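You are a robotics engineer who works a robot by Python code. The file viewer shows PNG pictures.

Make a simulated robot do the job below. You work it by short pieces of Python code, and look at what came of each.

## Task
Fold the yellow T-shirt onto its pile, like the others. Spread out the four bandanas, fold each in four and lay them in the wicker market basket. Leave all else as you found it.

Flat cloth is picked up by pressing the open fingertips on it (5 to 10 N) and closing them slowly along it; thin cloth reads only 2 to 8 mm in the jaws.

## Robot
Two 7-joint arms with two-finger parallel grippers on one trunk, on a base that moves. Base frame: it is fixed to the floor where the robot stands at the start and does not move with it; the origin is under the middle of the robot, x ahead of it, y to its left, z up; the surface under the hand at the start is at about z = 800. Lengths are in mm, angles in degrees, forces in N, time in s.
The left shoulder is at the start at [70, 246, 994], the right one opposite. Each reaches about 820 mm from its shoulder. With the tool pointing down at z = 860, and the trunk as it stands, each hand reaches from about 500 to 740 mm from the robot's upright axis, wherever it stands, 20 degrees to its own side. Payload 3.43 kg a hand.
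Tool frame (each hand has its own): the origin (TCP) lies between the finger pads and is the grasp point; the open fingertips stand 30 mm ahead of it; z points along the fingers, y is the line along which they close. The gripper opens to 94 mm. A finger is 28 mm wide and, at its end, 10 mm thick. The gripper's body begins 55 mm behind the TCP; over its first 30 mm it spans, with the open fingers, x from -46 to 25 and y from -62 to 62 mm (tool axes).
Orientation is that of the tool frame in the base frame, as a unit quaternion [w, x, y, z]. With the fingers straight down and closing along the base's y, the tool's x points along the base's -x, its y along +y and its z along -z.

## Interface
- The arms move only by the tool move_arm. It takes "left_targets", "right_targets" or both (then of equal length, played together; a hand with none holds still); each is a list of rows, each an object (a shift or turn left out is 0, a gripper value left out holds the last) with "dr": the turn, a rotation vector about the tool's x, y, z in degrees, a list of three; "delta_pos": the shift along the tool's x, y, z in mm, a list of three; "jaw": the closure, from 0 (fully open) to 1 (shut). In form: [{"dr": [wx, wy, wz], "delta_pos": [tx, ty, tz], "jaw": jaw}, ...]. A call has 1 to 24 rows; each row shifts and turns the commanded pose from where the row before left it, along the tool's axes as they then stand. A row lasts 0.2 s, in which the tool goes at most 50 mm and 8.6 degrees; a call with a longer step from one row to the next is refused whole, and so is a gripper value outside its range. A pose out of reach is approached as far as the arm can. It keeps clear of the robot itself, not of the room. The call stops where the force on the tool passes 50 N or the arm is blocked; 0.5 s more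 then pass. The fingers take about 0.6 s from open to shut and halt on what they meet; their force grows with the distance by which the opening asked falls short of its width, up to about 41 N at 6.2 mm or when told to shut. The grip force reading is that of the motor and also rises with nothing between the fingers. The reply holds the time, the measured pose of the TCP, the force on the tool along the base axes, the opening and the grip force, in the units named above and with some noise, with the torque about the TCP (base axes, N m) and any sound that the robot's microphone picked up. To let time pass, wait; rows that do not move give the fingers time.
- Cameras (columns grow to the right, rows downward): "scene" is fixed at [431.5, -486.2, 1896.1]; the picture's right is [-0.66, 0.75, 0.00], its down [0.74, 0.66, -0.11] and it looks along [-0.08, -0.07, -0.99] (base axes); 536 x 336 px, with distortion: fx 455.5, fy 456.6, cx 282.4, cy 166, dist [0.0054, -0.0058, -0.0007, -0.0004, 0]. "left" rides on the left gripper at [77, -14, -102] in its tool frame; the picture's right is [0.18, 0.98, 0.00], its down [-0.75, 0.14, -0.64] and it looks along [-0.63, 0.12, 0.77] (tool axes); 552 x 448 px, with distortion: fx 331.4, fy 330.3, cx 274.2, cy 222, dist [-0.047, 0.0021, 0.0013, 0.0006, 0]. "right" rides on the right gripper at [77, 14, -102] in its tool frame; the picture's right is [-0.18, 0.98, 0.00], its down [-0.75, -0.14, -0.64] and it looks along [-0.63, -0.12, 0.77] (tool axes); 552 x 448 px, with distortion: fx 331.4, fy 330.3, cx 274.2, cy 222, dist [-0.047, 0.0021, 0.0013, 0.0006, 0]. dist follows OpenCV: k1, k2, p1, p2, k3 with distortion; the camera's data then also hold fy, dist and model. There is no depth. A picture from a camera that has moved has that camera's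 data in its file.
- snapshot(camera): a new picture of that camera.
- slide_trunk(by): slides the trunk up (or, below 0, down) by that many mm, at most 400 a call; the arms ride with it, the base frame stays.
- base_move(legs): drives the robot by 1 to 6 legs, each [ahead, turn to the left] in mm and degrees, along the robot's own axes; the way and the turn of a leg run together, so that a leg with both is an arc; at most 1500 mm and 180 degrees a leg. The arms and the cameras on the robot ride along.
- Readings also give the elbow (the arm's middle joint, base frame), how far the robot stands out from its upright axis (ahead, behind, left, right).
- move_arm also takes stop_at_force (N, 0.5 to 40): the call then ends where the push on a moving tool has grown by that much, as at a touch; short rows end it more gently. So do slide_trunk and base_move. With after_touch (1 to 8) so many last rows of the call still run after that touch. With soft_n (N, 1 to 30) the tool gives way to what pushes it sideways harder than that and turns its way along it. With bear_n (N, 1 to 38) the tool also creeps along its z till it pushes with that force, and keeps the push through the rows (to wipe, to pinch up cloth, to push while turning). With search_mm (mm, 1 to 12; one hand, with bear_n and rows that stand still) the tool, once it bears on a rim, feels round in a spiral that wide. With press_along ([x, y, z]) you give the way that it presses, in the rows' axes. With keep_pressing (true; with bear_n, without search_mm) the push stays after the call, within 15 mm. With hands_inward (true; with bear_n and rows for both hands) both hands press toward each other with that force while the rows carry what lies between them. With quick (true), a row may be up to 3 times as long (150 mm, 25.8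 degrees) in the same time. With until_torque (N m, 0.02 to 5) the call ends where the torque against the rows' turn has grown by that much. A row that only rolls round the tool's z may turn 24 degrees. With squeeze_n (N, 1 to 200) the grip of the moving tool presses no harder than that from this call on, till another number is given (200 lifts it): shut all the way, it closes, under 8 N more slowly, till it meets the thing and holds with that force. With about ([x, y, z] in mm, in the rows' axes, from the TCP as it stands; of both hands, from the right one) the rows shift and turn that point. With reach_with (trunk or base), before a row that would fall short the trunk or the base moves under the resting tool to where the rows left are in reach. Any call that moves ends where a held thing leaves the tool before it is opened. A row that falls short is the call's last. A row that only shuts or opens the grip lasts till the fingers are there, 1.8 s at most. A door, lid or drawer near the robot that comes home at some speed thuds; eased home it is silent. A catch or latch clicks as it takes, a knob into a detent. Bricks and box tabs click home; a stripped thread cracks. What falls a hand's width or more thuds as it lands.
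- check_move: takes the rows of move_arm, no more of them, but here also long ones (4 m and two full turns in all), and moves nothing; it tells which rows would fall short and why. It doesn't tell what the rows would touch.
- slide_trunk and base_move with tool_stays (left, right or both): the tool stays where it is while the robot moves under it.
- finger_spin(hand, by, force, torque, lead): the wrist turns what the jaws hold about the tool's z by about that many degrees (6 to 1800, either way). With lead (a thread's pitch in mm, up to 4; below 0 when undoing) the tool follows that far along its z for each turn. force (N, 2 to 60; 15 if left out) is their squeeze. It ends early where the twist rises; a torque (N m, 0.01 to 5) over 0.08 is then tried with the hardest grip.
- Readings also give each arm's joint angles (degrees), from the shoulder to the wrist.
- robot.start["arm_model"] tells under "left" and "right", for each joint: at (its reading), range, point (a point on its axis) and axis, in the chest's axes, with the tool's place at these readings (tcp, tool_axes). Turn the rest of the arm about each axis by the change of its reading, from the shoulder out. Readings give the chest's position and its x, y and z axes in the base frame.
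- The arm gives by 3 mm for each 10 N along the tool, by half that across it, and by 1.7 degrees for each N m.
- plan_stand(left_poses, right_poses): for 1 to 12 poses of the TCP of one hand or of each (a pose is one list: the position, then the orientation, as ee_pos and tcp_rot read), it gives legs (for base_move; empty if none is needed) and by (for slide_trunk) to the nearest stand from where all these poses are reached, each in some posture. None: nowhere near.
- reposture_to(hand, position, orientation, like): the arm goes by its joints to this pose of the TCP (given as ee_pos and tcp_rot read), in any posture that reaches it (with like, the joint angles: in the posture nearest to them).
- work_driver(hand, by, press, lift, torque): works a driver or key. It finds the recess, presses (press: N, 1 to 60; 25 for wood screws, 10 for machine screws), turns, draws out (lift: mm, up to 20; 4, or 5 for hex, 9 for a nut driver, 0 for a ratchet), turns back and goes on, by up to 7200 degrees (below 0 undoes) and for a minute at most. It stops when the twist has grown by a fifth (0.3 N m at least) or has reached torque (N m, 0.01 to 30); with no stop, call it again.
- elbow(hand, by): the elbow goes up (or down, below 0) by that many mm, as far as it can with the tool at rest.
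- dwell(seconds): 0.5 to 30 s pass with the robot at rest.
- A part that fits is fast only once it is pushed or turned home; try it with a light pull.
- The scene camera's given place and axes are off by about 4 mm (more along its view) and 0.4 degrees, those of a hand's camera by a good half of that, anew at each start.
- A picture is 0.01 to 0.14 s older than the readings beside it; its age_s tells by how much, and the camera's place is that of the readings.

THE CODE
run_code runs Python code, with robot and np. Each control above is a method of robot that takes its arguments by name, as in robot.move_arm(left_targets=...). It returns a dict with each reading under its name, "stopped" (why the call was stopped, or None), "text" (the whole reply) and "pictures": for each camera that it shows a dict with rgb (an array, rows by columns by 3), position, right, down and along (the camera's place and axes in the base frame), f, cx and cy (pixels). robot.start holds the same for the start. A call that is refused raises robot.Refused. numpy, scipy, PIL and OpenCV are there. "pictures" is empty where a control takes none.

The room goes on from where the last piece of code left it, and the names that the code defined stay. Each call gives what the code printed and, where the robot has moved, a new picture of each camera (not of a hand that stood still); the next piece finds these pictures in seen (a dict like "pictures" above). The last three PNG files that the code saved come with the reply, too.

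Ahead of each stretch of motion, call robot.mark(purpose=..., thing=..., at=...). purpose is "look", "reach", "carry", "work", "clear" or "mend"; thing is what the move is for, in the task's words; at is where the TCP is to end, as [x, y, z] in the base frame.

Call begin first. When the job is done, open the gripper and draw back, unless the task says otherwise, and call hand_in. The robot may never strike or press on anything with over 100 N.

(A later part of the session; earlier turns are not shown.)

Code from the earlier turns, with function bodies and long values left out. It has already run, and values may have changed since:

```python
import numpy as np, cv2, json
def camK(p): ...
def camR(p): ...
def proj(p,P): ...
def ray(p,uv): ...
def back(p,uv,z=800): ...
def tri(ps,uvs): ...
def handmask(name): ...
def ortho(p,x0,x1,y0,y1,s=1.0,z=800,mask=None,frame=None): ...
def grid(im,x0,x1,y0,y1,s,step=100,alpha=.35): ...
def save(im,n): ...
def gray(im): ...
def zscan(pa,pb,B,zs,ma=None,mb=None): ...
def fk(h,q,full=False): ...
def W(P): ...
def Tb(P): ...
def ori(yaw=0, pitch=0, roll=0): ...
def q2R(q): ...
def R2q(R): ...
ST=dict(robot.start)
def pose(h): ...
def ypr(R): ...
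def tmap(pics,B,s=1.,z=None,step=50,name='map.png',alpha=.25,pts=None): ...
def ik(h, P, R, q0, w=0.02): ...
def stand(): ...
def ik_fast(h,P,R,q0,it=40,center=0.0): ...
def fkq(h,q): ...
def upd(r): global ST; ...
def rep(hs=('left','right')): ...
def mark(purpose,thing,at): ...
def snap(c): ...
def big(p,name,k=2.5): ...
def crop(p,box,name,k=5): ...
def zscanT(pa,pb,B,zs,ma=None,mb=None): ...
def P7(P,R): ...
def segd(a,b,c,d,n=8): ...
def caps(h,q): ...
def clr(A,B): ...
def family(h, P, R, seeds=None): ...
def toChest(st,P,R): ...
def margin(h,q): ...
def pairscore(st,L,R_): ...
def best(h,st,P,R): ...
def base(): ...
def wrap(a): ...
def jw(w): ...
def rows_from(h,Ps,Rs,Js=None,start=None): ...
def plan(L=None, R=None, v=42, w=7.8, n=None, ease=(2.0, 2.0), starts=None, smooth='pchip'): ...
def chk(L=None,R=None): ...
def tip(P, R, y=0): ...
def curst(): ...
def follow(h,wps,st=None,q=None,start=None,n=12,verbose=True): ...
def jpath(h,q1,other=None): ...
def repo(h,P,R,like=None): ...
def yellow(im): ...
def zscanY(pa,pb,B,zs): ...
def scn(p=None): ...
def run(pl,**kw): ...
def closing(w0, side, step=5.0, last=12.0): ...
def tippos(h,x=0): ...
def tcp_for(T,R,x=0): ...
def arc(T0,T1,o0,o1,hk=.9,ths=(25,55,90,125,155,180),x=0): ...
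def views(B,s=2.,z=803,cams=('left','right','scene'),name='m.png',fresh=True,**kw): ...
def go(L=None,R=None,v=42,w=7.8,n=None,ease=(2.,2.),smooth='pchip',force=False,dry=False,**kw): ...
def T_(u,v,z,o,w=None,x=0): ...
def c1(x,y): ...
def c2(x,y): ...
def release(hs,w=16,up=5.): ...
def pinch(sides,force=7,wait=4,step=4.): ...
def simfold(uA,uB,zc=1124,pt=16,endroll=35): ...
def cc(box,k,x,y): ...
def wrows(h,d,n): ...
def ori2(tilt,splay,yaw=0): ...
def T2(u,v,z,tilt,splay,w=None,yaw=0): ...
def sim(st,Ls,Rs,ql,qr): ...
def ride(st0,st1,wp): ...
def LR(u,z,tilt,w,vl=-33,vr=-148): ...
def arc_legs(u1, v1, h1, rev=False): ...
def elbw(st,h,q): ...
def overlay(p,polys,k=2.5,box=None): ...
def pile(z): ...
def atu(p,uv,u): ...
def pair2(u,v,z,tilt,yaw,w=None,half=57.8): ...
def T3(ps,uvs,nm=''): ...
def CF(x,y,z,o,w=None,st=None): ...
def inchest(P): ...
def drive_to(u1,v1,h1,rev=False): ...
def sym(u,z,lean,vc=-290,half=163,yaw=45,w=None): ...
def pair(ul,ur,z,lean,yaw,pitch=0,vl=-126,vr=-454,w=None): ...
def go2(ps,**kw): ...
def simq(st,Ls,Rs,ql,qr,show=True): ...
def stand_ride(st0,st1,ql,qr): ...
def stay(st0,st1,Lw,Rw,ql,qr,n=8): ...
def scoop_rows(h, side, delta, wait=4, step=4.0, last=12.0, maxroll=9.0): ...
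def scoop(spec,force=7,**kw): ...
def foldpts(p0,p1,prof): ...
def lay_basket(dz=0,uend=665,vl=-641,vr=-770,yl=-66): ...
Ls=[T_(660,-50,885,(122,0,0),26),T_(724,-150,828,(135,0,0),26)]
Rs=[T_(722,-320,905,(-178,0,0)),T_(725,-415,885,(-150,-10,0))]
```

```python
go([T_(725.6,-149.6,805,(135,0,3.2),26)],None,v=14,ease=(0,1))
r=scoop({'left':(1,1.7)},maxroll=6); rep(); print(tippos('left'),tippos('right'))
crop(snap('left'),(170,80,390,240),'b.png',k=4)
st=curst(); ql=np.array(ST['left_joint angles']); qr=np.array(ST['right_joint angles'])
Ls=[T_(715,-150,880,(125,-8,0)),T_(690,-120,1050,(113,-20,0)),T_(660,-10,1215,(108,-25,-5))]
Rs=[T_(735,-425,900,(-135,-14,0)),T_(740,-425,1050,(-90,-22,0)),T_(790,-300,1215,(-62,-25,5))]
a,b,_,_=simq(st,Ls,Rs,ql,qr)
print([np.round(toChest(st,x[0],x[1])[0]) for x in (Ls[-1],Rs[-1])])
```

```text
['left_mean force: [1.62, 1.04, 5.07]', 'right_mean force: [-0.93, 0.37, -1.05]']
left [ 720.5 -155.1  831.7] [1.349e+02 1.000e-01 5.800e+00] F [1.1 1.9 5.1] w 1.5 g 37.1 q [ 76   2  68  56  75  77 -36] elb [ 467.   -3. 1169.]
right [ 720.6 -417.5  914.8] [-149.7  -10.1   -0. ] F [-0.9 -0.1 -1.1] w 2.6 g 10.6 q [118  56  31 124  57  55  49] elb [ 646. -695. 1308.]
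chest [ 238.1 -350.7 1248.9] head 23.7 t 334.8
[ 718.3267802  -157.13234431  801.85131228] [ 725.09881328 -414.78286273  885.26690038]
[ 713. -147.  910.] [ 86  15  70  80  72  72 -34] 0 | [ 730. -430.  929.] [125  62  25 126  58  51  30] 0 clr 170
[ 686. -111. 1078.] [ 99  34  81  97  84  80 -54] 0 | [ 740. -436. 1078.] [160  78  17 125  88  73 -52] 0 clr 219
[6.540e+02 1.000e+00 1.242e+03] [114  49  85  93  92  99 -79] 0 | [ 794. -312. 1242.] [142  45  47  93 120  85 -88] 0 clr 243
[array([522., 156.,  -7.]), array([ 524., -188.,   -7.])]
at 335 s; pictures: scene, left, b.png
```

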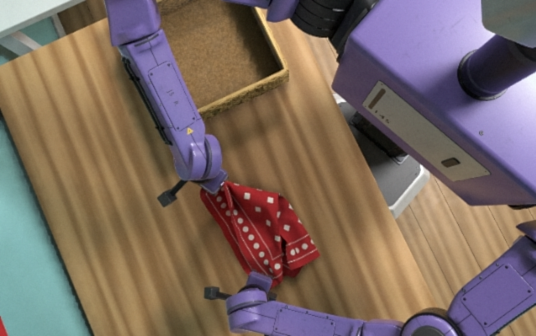

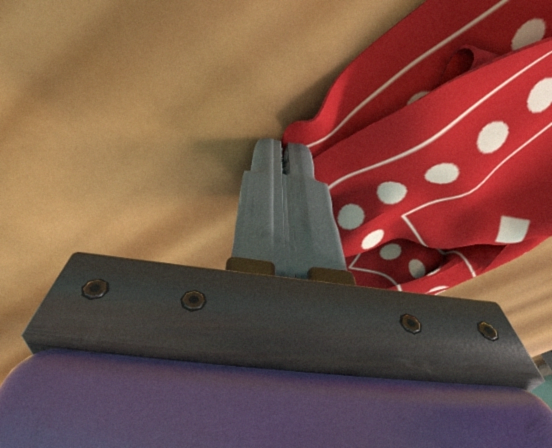

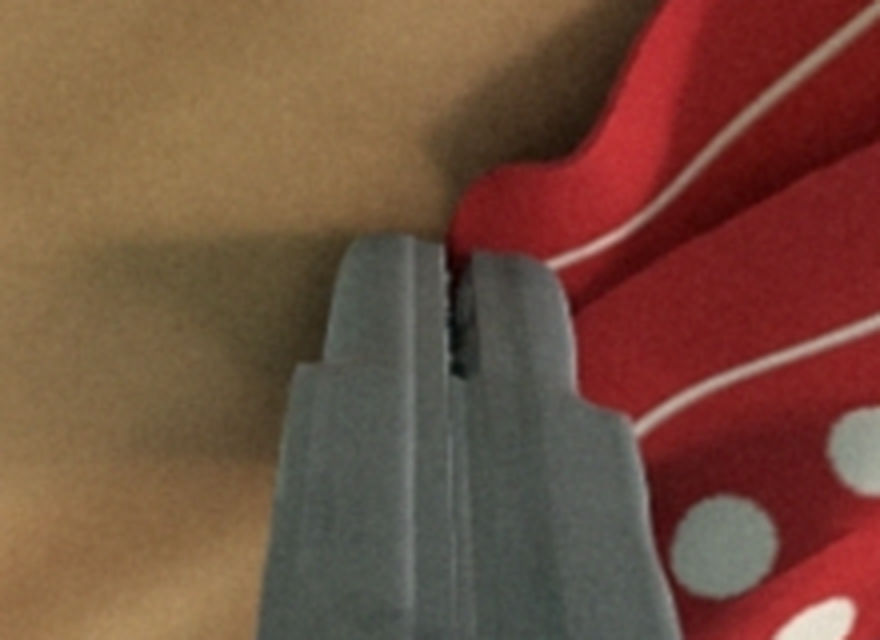

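```python
Ls=[T_(713,-152,870,(125,-6,2)),T_(695,-135,1030,(105,-16,0)),CF(540,175,1215,(55,-8,-18))]
Rs=[T_(735,-425,895,(-135,-14,0)),T_(745,-425,1030,(-90,-18,0)),CF(540,-125,1215,(-55,-8,18))]
a,b,_,_=simq(st,Ls,Rs,ql,qr)
go(Ls,Rs,v=40,ease=(3,2)); rep()
```

```text
[ 712. -149.  900.] [ 85  13  70  76  73  74 -37] 0 | [ 730. -430.  924.] [124  62  25 126  58  50  31] 0 clr 167
[ 693. -127. 1059.] [ 99  28  78  92  84  82 -62] 0 | [ 745. -434. 1059.] [153  72  20 124  89  69 -49] 0 clr 181
[ 654.   32. 1243.] [ 120   50   80   95   84   98 -108] 0 | [ 781. -259. 1243.] [ 140   37   53   95  111   79 -104] 0 clr 189
left [ 652.4   32.8 1238.6] [ 78.7  -8.2 -17.9] F [-0.   0.1 -0.6] w 1.5 g 37.1 q [ 120   51   79   96   85   97 -108] elb [ 285.  164. 1348.]
right [ 782.5 -257.8 1242.5] [-31.9  -8.1  17.7] F [-1.2 -0.2 -1.3] w 2.6 g 9.9 q [ 141   36   51   94  112   79 -104] elb [ 618. -617. 1431.]
chest [ 238.5 -350.9 1249. ] head 23.6 t 339.1
at 339 s; pictures: scene, right, left
```

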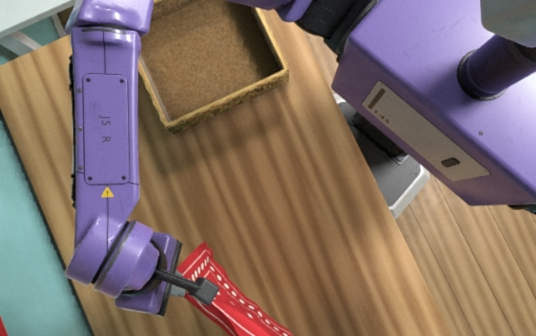

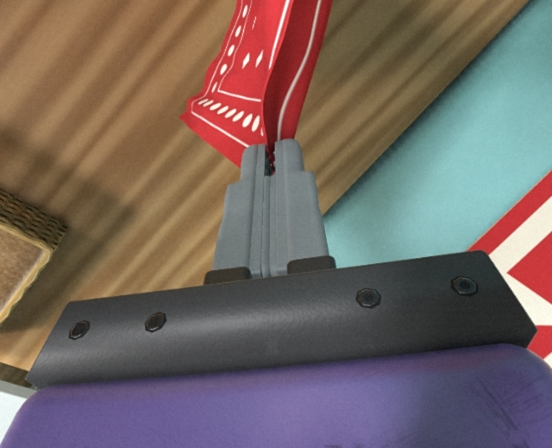

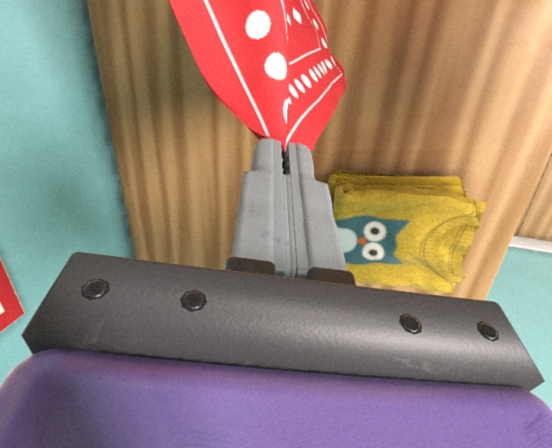

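```python
r=upd(robot.base_move(legs=[[0,-23.2],[-162,0]])); rep()
mark('work','red bandana: spread out',[392,-120,835])
lay=[sym(740,1200,23,half=158),sym(775,1165,24,half=159),sym(758,1122,24,half=159),sym(588,958,26,half=159),sym(424,817,26,half=159),sym(392,808,26,half=159)]
simq(curst(),[a for a,b in lay],[b for a,b in lay],np.array(ST['left_joint angles']),np.array(ST['right_joint angles']))
go2(lay[:2],v=36); rep()
```

```text
left [ 610.2 -163.9 1240. ] [ 55.2  -8.1 -18.3] F [-0.6 -0.1 -1.1] w 1.5 g 36.8 q [ 120   51   79   96   85   97 -108] elb [ 328.  103. 1347.]
right [ 613.8 -482.7 1243.5] [-55.4  -8.   17.8] F [-1.  -0.3 -1.3] w 2.6 g 9.2 q [ 141   36   51   94  112   79 -104] elb [ 321. -747. 1431.]
chest [  77.6 -350.9 1249. ] head 0.1 t 343.8
[ 732. -124. 1228.] [ 114   38   77   67   86   92 -136] 0 | [ 732. -456. 1228.] [ 126   20   55   65  112   77 -125] 0 clr 215
[ 766. -122. 1192.] [ 108   33   78   57   87   88 -139] 0 | [ 766. -458. 1192.] [ 118   16   55   55  113   75 -129] 0 clr 220
[ 749. -122. 1149.] [ 105   39   78   67   86   82 -133] 0 | [ 749. -458. 1149.] [ 118   20   54   65  112   67 -122] 0 clr 220
[ 579. -122.  985.] [  94   68   70  115   68   57 -102] 0 | [ 579. -458.  985.] [124  31  35 114  83  28 -65] 0 clr 227
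[ 415. -122.  844.] [ 73  78  57 131  25  39 -69] 0 | [ 415. -458.  844.] [ 94  38  36 129   7  48 -20] 0 clr 227
[ 383. -122.  835.] [ 69  81  56 134  15  39 -64] 0 | [ 383. -458.  835.] [ 90  39  35 132  -1  53 -18] 0 clr 227
left [ 768.2 -122.4 1190.8] [ 44.8   0.1 -23.9] F [-0.2 -0.3 -0.4] w 1.5 g 36.3 q [ 108   33   77   57   88   88 -140] elb [ 396.   31. 1323.]
right [ 768.7 -457.4 1191.4] [-44.9  -0.1  23.7] F [-1.3  0.8 -1.2] w 2.6 g 9.9 q [ 117   16   57   54  111   76 -129] elb [ 411. -654. 1365.]
chest [  79.6 -351.  1249. ] head 0.1 t 346.1
at 346 s; pictures: scene, right, left
```

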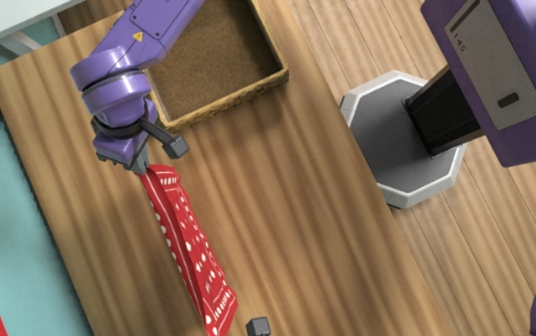

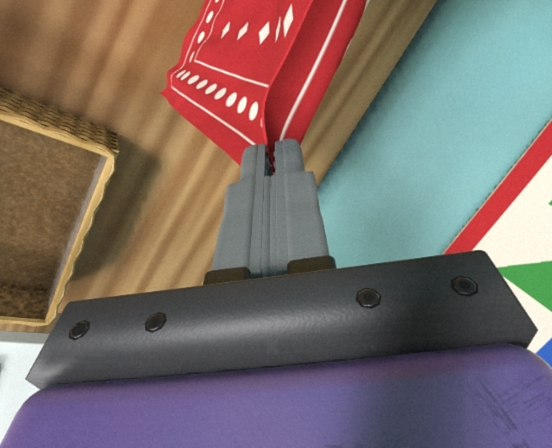

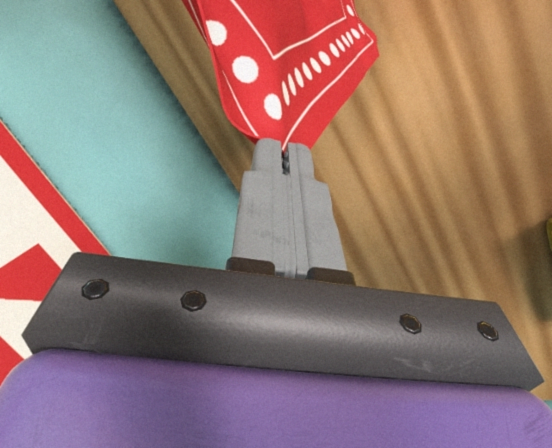

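```python
r=go2([sym(775,1160,24,half=170)],v=4,ease=(0,0),stop_at_force=3); rep()
tl,tr=tippos('left'),tippos('right'); print(tl,tr,np.linalg.norm(tl-tr))
```

```text
STOPPED: stopped in row 4 (right hand): the force on the tool changed by as much as was asked; the commanded pose now lies on the row's line, as far along as the tool got
["stopped in row 4 (right hand): the force on the tool changed by as much as was asked; the commanded pose now lies on the row's line, as far along as the tool got"]
left [ 768.  -118.  1188.6] [ 44.8  -0.  -24. ] F [-0.  -1.7 -0.9] w 1.5 g 36.3 q [ 108   34   77   57   88   88 -140] elb [ 394.   34. 1322.]
right [ 768.1 -461.6 1188.8] [-44.9  -0.2  23.8] F [-1.   2.6 -0.8] w 2.6 g 9.5 q [ 117   17   57   55  111   75 -129] elb [ 409. -659. 1365.]
chest [  80.1 -350.9 1249. ] head 0.1 t 349.9
[ 776.53552999 -126.61429187 1161.18689034] [ 776.55503233 -452.91214664 1161.35605247] 326.29789920667685
at 350 s; pictures: scene, right, left
```

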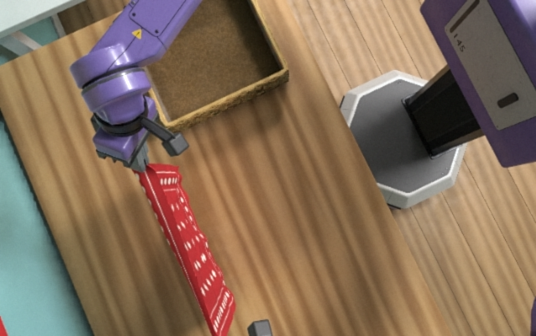

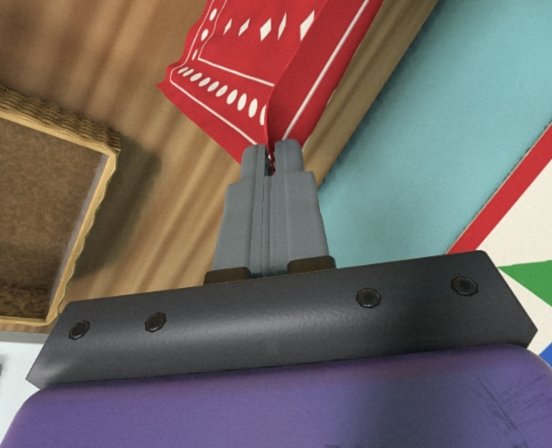

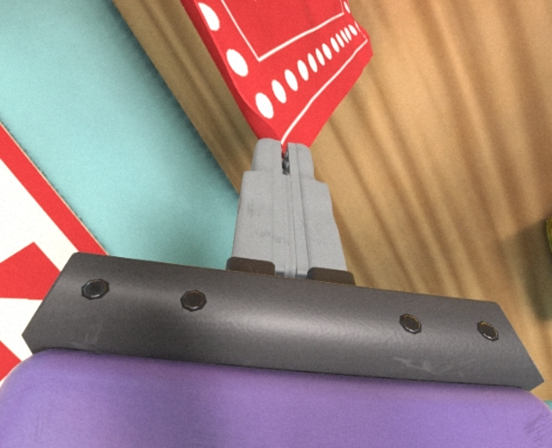

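```python
lay=[sym(758,1122,24,half=161.5),sym(588,958,26,half=161.5),sym(428,819,26,half=161.5),sym(392,809,28,half=161.5)]
go2(lay,v=36,ease=(2,3)); rep()
views((340,780,-520,-60),s=1.4,z=802,name='v8.png',alpha=.3)
```

```text
left [ 380.6 -122.   837.2] [ 45.3  -0.1 -27.8] F [ 0.2 -0.1 -0.7] w 1.5 g 36.8 q [ 72  82  52 134  12  37 -60] elb [ 203.  179. 1212.]
right [ 383.4 -460.3  834.3] [-45.4   0.2  28.3] F [-0.9  0.7 -0.6] w 2.6 g 9.3 q [ 86  43  37 132  -6  54 -20] elb [ 374. -780. 1211.]
chest [  79.8 -350.9 1249.4] head 0.1 t 355.7
at 356 s; pictures: scene, right, left, v8.png
```

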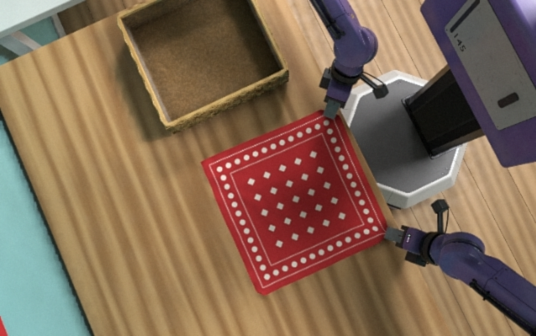

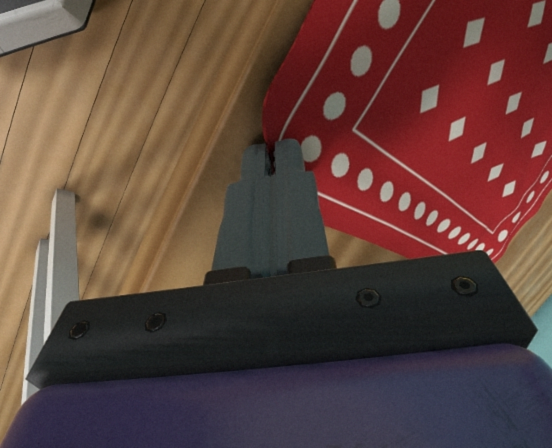

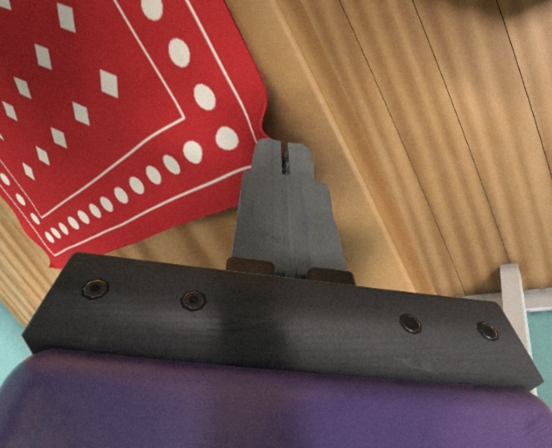

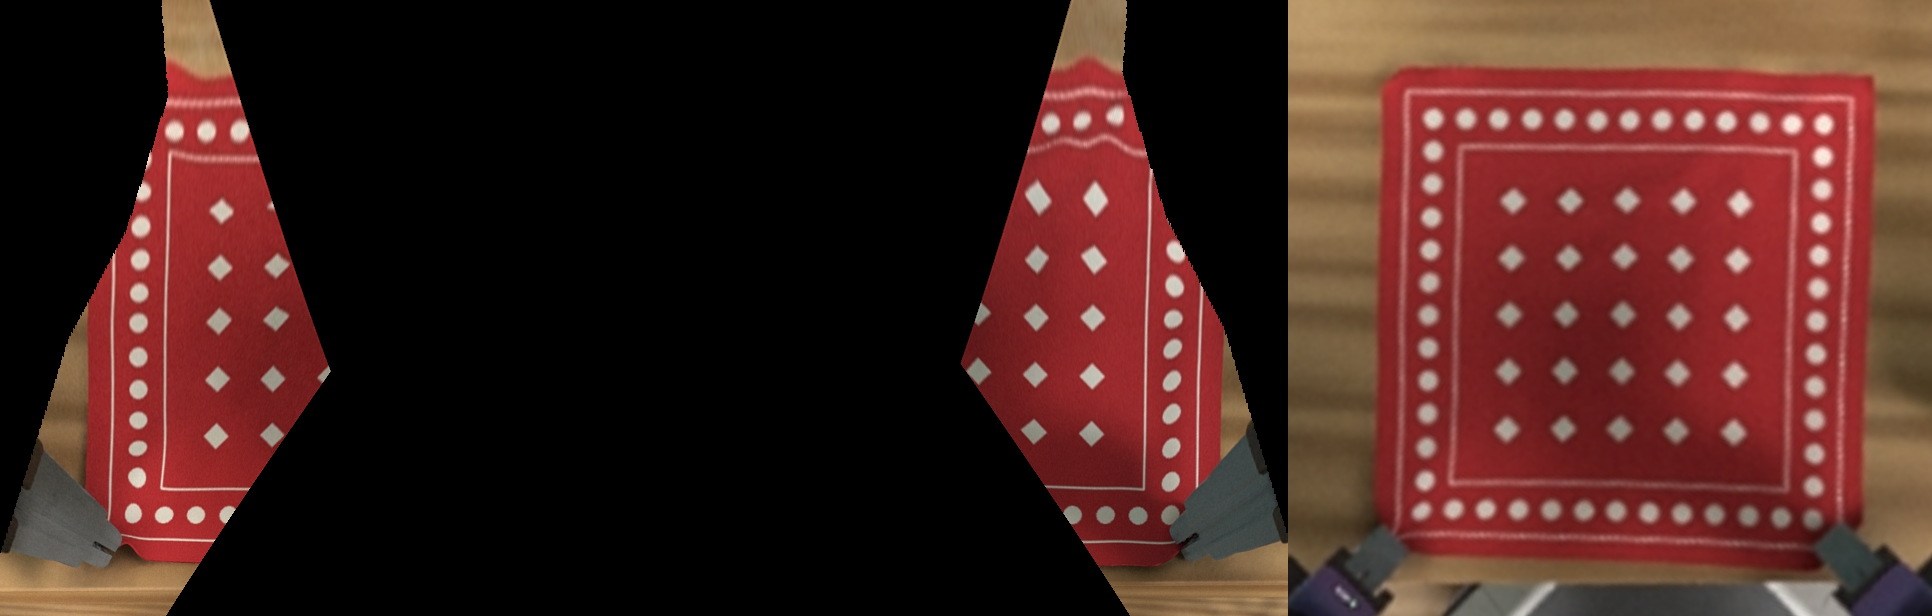

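```python
tl,tr=tippos('left'),tippos('right'); print(tl,tr)
def P2(ul,ur,z,lean,yaw,pitch,f):
    return pair(ul,ur,z,lean,yaw,pitch,vl=tl[1]+(-136-tl[1])*f,vr=tr[1]+(-456-tr[1])*f)
f1=[P2(404,405,837,23,48,-3,.04),P2(432,431,875,15,57,-11,.12),P2(470,465,919,3,74,-21,.24),P2(492,484,928,-8,86,-24,.3)]
f2=[P2(659,650,905,-18,98,-21,.8),P2(693,683,868,-24,105,-17,.9),P2(713,703,830,-29,112,-14,.97)]
ql=np.array(ST['left_joint angles']); qr=np.array(ST['right_joint angles']); st=curst()
a,b,_,_=simq(st,[x for x,y in f1],[y for x,y in f1],ql,qr)
simq((st[0]+130,st[1],st[2],st[3]),[x for x,y in f2],[y for x,y in f2],a,b)
mark('work','red bandana: first fold',[730,-122,840])
go2(f1,v=30,ease=(2,1))
r=upd(robot.base_move(legs=[[125,0]])); print(tippos('left'),tippos('right'))
go2(f2,v=26,ease=(1,2)); rep()
views((500,800,-540,-70),s=1.4,z=803,name='v9.png',alpha=.3)
```

```text
[ 390.46683429 -131.86673162  810.66674755] [ 393.611477   -450.35318052  807.88349559]
[ 396. -123.  865.] [ 79  82  53 136  29  45 -71] 0 | [ 397. -459.  865.] [ 96  42  38 134  14  50 -24] 0 clr 219
[ 428. -123.  903.] [ 87  79  59 133  55  56 -80] 0 | [ 427. -460.  903.] [107  42  39 131  50  41 -34] 0 clr 209
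[ 471. -122.  947.] [ 92  74  66 122  78  67 -82] 0 | [ 466. -462.  947.] [110  46  46 122  89  46 -55] 0 clr 221
[ 497. -121.  955.] [ 92  68  68 111  88  74 -82] 0 | [ 489. -464.  955.] [106  45  50 113 102  54 -62] 0 clr 232
[ 667. -124.  932.] [ 89  56  68  96  94  79 -80] 0 | [ 658. -466.  932.] [100  39  53  98 110  61 -65] 0 clr 231
[ 703. -125.  894.] [ 84  45  67  78  98  83 -82] 0 | [ 693. -466.  894.] [ 92  30  54  81 115  68 -69] 0 clr 230
[ 724. -125.  855.] [ 78  36  68  61 102  87 -85] 0 | [ 714. -467.  855.] [ 85  24  55  65 119  74 -73] 0 clr 240
[ 619.31203114 -131.09853241  926.98241419] [ 612.16979657 -450.36468374  926.90010612]
left [ 722.5 -125.2  856.6] [112. -14.  29.] F [ 0.5  0.8 -0.2] w 1.5 g 36.6 q [ 77  36  69  61 100  88 -85] elb [ 517.   45. 1182.]
right [ 712.8 -467.4  856.5] [-112.1  -14.1  -28.8] F [-0.5  0.9 -1.7] w 2.6 g 9.8 q [ 85  24  54  65 119  74 -73] elb [ 550. -690. 1208.]
chest [ 206.3 -350.6 1247.7] head 0.2 t 362.3
at 362 s; pictures: scene, right, left, v9.png
```

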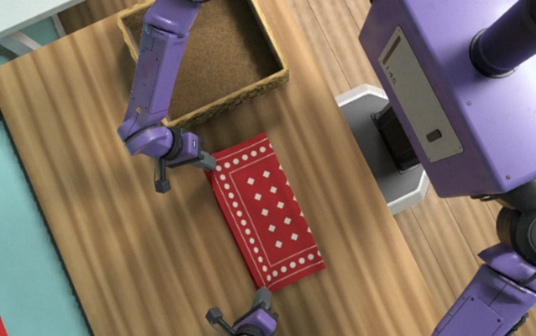

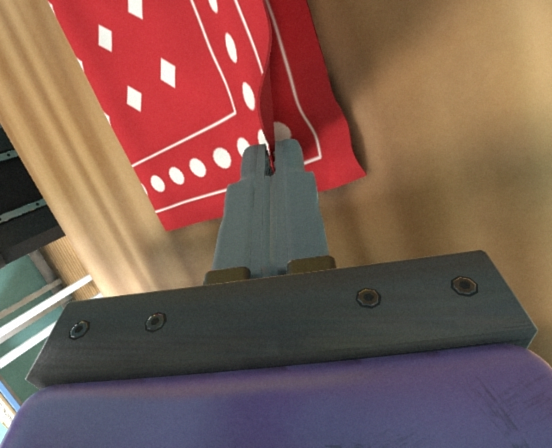

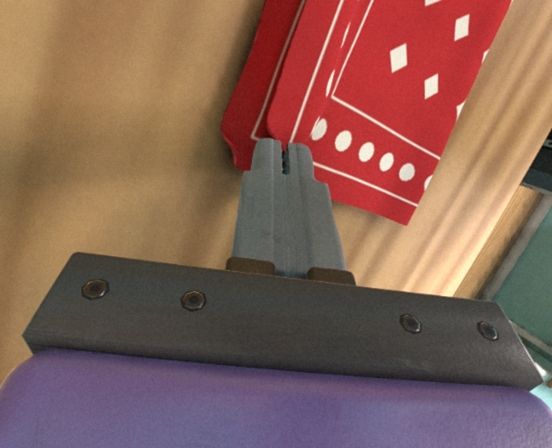

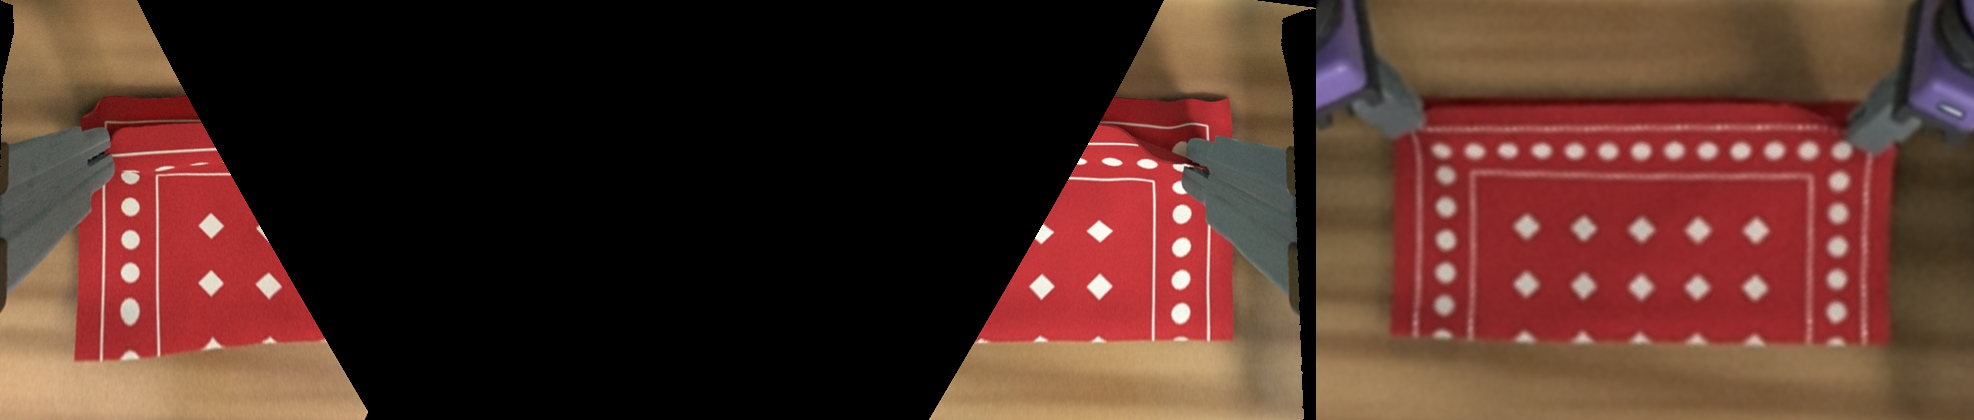

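```python
go2([pair(720,711,811,-30,114,-14,vl=-137,vr=-457)],v=10,ease=(0,1))
mark('clear','red bandana',[740,-125,870])
release(['left','right'],w=16,up=4)
go2([pair(736,727,828,-26,114,-12,vl=-126,vr=-468,w=24)],v=20,ease=(1,0))
mark('reach','red bandana: right end',[575,-458,835])
Ls=[T_(725,-150,862,(105,-4,10),26),T_(640,-260,872,(45,0,0),28),T_(582,-420,855,(-25,0,0),30),T_(573,-456,832,(-45,0,0),30)]
Rs=[T_(735,-474,852,(-120,-6,-16),26),T_(735,-476,856,(-128,-2,-9),26),T_(728,-474,848,(-134,0,-5),26),T_(722,-471,830,(-135,0,-5),26)]
simq(curst(),Ls,Rs,np.array(ST['left_joint angles']),np.array(ST['right_joint angles']))
print(go(Ls,Rs,dry=True))
views((500,800,-540,-70),s=1.4,z=803,name='v1.png',alpha=.3)
```

```text
[ 729. -147.  891.] [ 89  38  64  82  83  77 -60] 0 | [ 741. -481.  881.] [ 95  23  49  73 112  65 -48] 0 clr 192
[ 640. -260.  902.] [ 96  29  58 106  67  71 -79] 0 | [ 738. -480.  886.] [100  21  44  79 107  59 -28] 0 clr 132
[ 582. -420.  885.] [  93   -1   59   93   72   69 -132] 0 | [ 730. -476.  878.] [101  19  41  82 104  56 -15] 0 clr 42
[ 573. -456.  862.] [  89   -9   58   85   74   68 -151] 0 | [ 724. -473.  860.] [ 99  18  41  82 103  54 -12] 0 clr 24
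24 rows: every row is in reach
True
at 365 s; pictures: scene, right, left, v1.png
```

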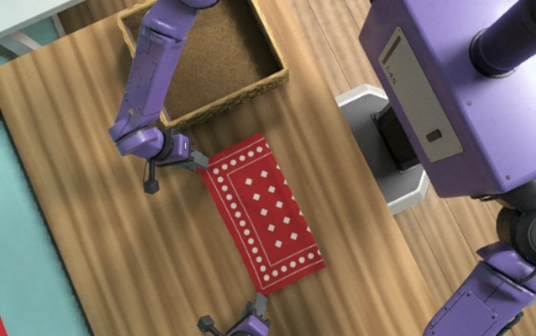

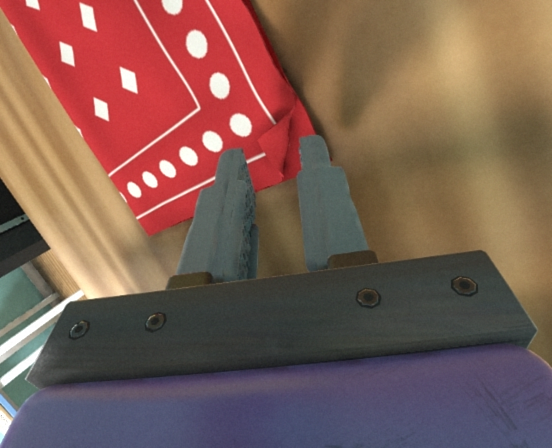

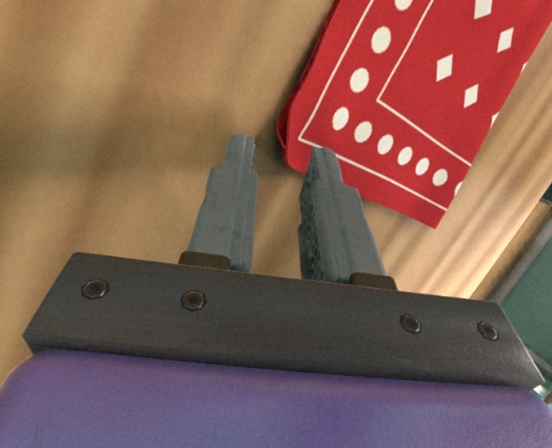

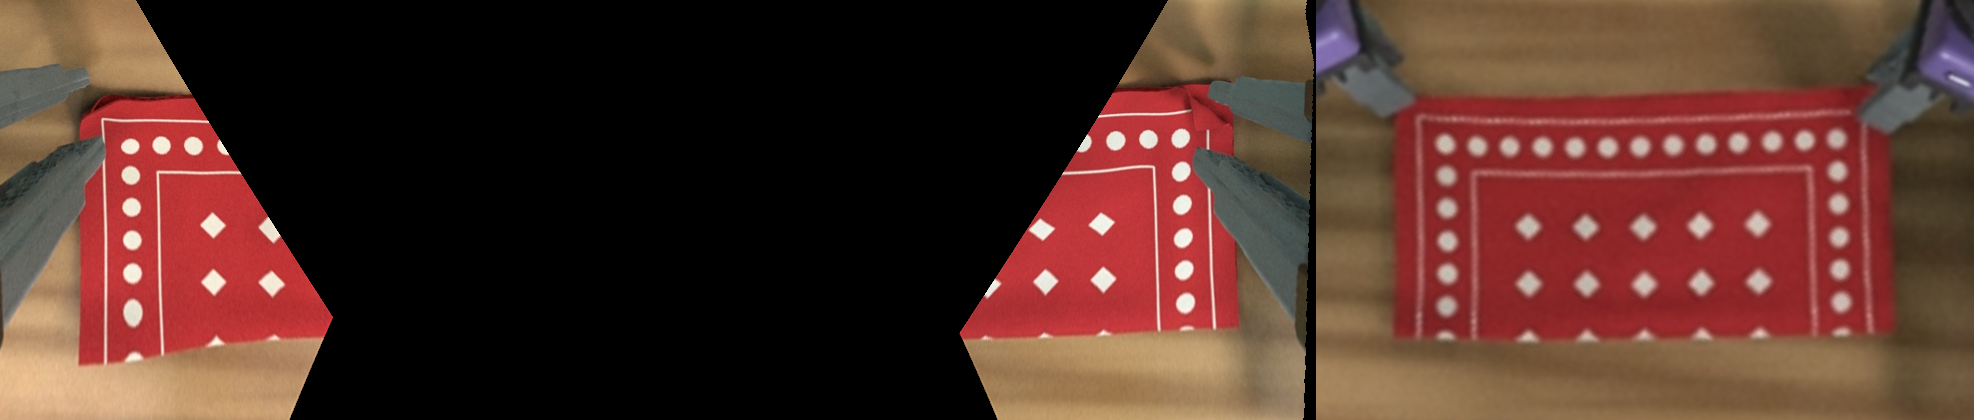

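```python
Ls=[T_(725,-150,862,(105,-4,10),26),T_(620,-240,872,(50,0,0),28),T_(560,-340,866,(5,0,0),30)]
Rs=[T_(732,-468,856,(-120,-6,-16),26),T_(715,-452,856,(-129,-2,-6),26),T_(696,-435,836,(-135,0,0),26)]
simq(curst(),Ls,Rs,np.array(ST['left_joint angles']),np.array(ST['right_joint angles']))
go(Ls,Rs,ease=(1,2)); rep()
views((660,780,-520,-400),s=5,z=803,name='v2.png',alpha=.4,cams=('right','scene'),step=20)
```

```text
[ 729. -147.  891.] [ 89  38  64  82  83  77 -60] 0 | [ 738. -475.  885.] [ 95  23  49  74 112  65 -47] 0 clr 185
[ 620. -240.  902.] [ 96  34  57 111  64  71 -72] 0 | [ 717. -455.  886.] [102  18  42  86 103  55 -16] 0 clr 124
[ 560. -340.  896.] [ 96  15  57 111  65  69 -98] 0 | [ 696. -435.  866.] [103  11  39  89  98  50   4] 0 clr 35
left [ 560.  -340.5  895.8] [5.2 0.1 0.1] F [ 0.3  0.  -0.3] w 30.3 g 0.0 q [ 96  15  57 111  64  69 -98] elb [ 561.  -54. 1261.]
right [ 697.1 -435.   865.9] [-135.     0.2   -0.4] F [-0.6  0.4  0.3] w 26.6 g 0.0 q [104  10  38  88  99  50   3] elb [ 563. -630. 1293.]
chest [ 206.3 -351.  1248.9] head 0.2 t 369.1
at 369 s; pictures: scene, right, left, v2.png
```

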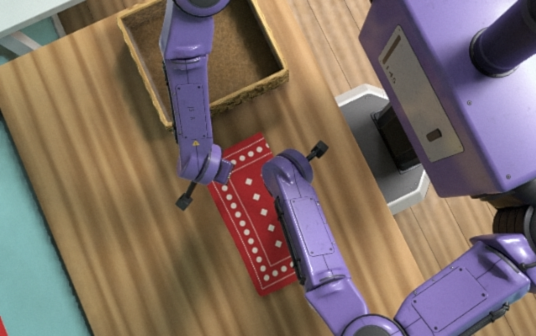

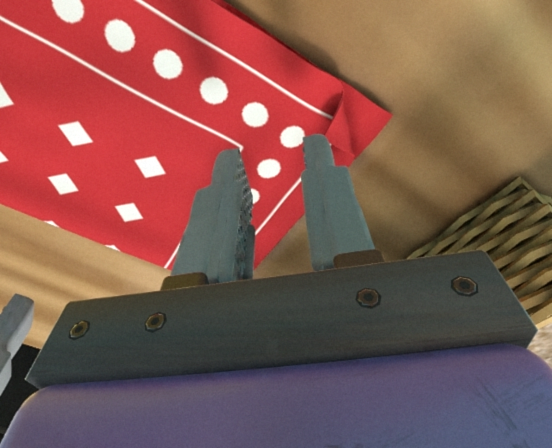

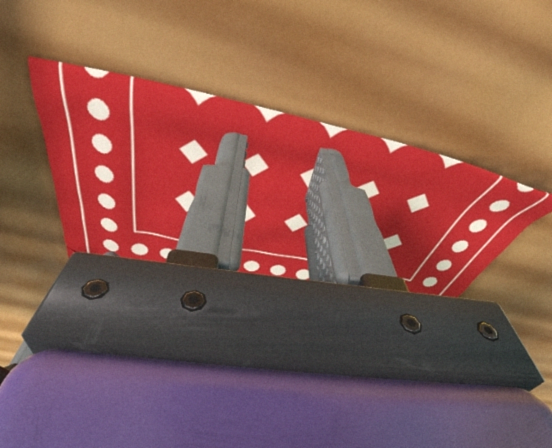

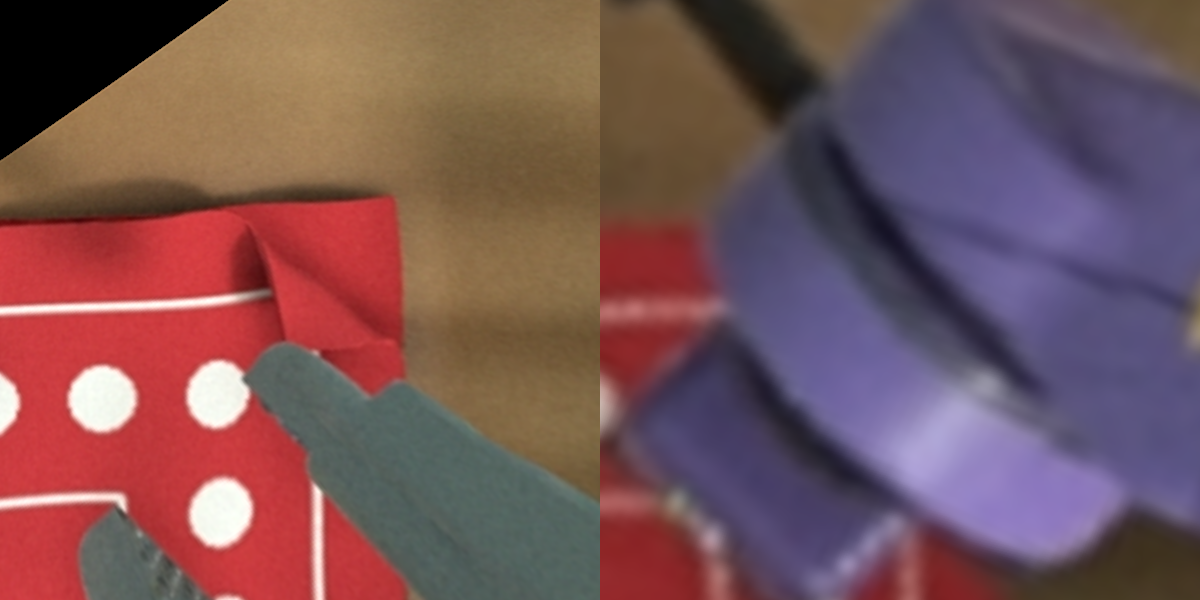

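```python
Ls=[T_(556,-375,860,(-10,0,0),30),T_(560,-410,850,(-25,0,0),30),T_(574,-455,832,(-43,0,0),30),T_(581,-466,830,(-45,0,0),30)]
Rs=[T_(691,-429,814,(-135,0,0),26),T_(696,-434,807,(-135,0,0),26),T_(730,-468,807,(-135,0,0),26),T_(737,-475,812,(-135,0,-3),26)]
simq(curst(),Ls,Rs,np.array(ST['left_joint angles']),np.array(ST['right_joint angles']))
go(Ls,Rs,v=16,ease=(1,1)); rep()
views((530,780,-520,-400),s=4,z=803,name='v3.png',alpha=.4,cams=('left','right'),step=20)
```

```text
[ 556. -375.  890.] [  95    8   58  106   67   69 -111] 0 | [ 691. -429.  844.] [101   9  37  87  98  48   6] 0 clr 36
[ 560. -410.  880.] [  93    0   58   98   70   68 -126] 0 | [ 696. -434.  837.] [99  9 37 85 98 48  5] 0 clr 26
[ 574. -455.  862.] [  89   -8   57   85   74   68 -149] 0 | [ 730. -468.  837.] [ 98  12  37  79 101  50  -5] 0 clr 27
[ 581. -466.  860.] [  88  -11   58   81   75   68 -153] 0 | [ 738. -476.  842.] [ 96  15  39  76 104  53 -13] 0 clr 28
left [ 581.4 -466.1  860.6] [-45.   -0.1   0.1] F [-0.3  1.   0. ] w 30.3 g 0.1 q [  89  -11   58   81   76   68 -153] elb [ 555. -181. 1226.]
right [ 737.7 -476.7  841.8] [-135.     0.    -2.8] F [-0.6 -0.1 -0.3] w 26.6 g 0.0 q [ 97  14  39  77 104  52 -13] elb [ 563. -650. 1260.]
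chest [ 206.5 -351.1 1247.5] head 0.2 t 371.6
at 372 s; pictures: scene, right, left, v3.png
```

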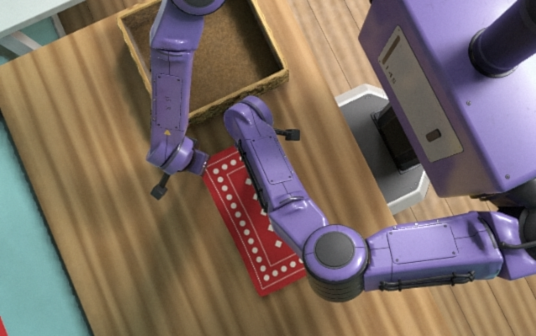

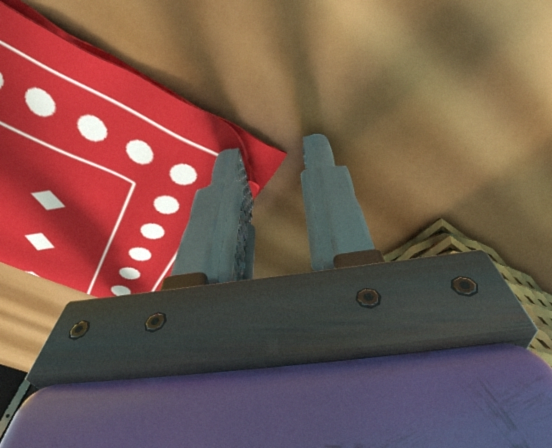

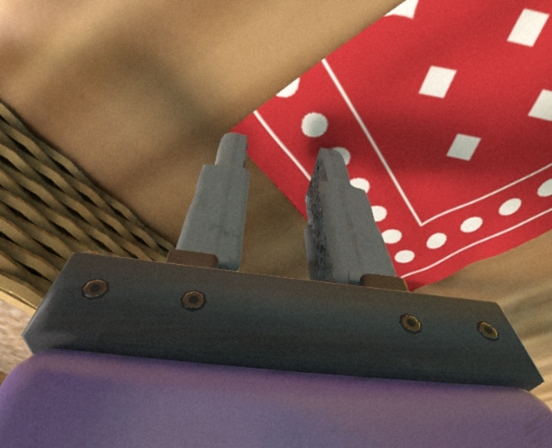

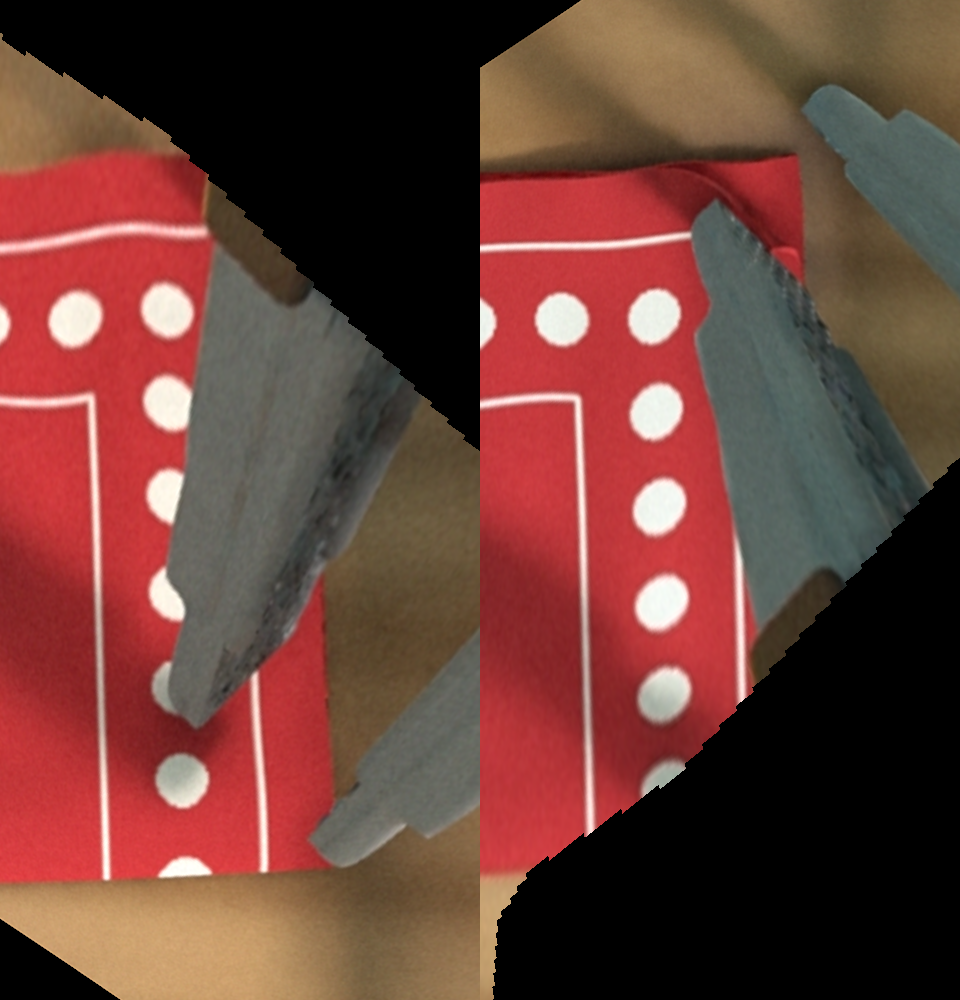

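```python
go([T_(577.8,-468.9,808,(-45,0,1),36)],[T_(726.2,-464.7,807,(-135,0,-3),38)],v=12,ease=(0,1))
r=scoop({'left':(1,.8),'right':(-1,2.3)},maxroll=8); rep(); print(tippos('left'),tippos('right'))
crop(snap('right'),(150,60,390,240),'a.png',k=4); crop(snap('left'),(170,60,410,240),'b.png',k=4)
```

```text
['left_mean force: [-1.53, -0.2, 6.44]', 'right_mean force: [-0.12, -1.18, 5.91]']
left [ 585.4 -460.9  832.4] [-44.9   0.3   4.1] F [-1.3 -0.9  6.3] w 1.9 g 41.3 q [  86  -14   54   77   73   68 -151] elb [ 550. -195. 1213.]
right [ 717.3 -455.   832.5] [-135.1   -0.4   -7.7] F [ 1.5 -0.9  5.6] w 1.9 g 40.8 q [ 94  15  42  77 106  52 -14] elb [ 563. -652. 1246.]
chest [ 204.8 -350.8 1247.5] head 0.2 t 375.6
[ 586.97155812 -459.49684829  802.47600476] [ 714.61745204 -451.9291629   802.77401066]
at 376 s; pictures: scene, right, left, a.png, b.png
```

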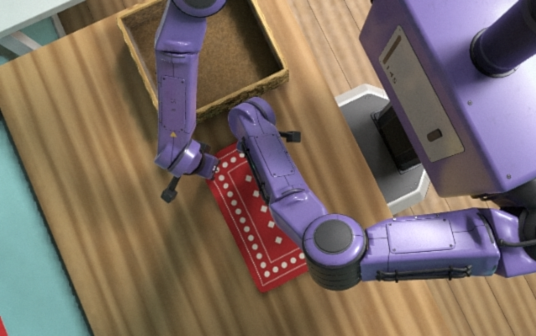

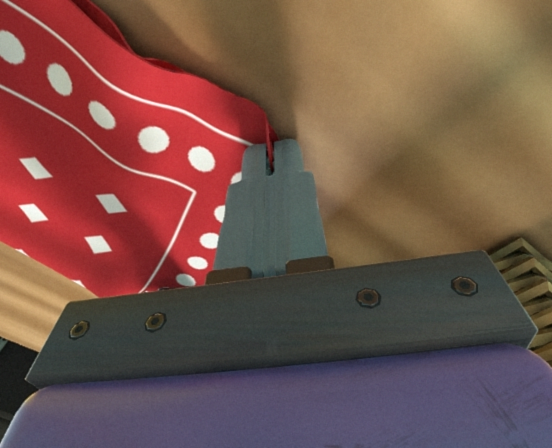

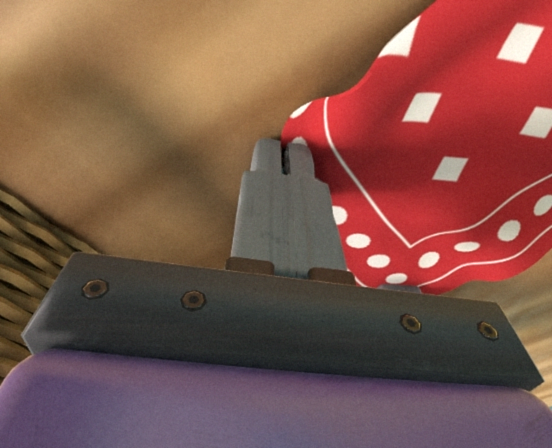

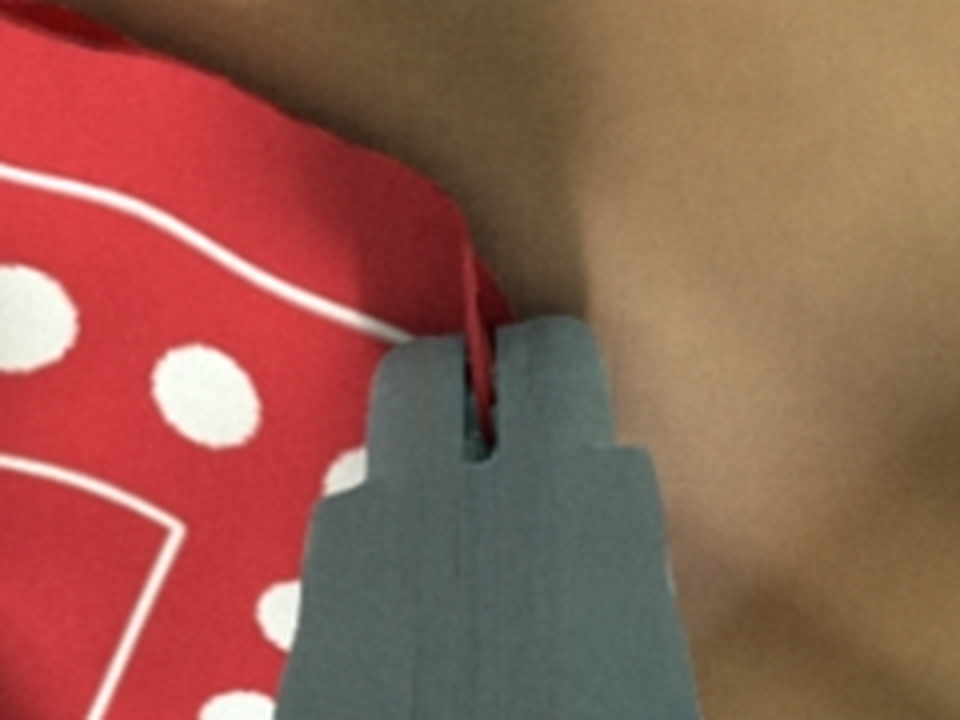

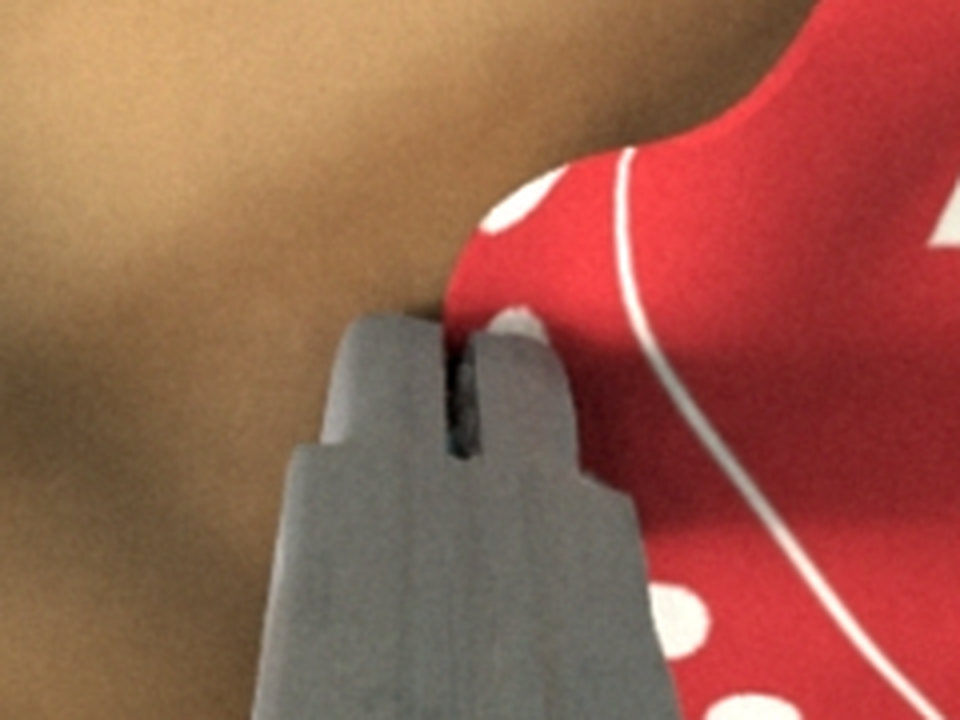

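```python
tl,tr=tippos('left'),tippos('right')
go([T_(tl[0]-2,tl[1]+6,826,(-44,2,2))],[T_(tr[0]+2,tr[1]+4,826,(-136,1,-6))],v=14,ease=(1,1)); rep()
crop(snap('right'),(150,40,410,240),'a.png',k=4); crop(snap('left'),(150,40,410,240),'b.png',k=4)
```

```text
left [ 584.9 -452.8  853.1] [-44.4   1.7   2.1] F [0.8 0.1 0.1] w 1.5 g 40.9 q [  90   -9   56   84   72   66 -148] elb [ 557. -174. 1229.]
right [ 719.3 -449.9  852. ] [-136.1    1.2   -6.5] F [-1.1 -0.2 -0.9] w 1.9 g 41.2 q [ 97  14  41  78 106  55 -12] elb [ 564. -647. 1262.]
chest [ 206.7 -351.1 1247.5] head 0.2 t 376.8
at 377 s; pictures: scene, right, left, a.png, b.png
```

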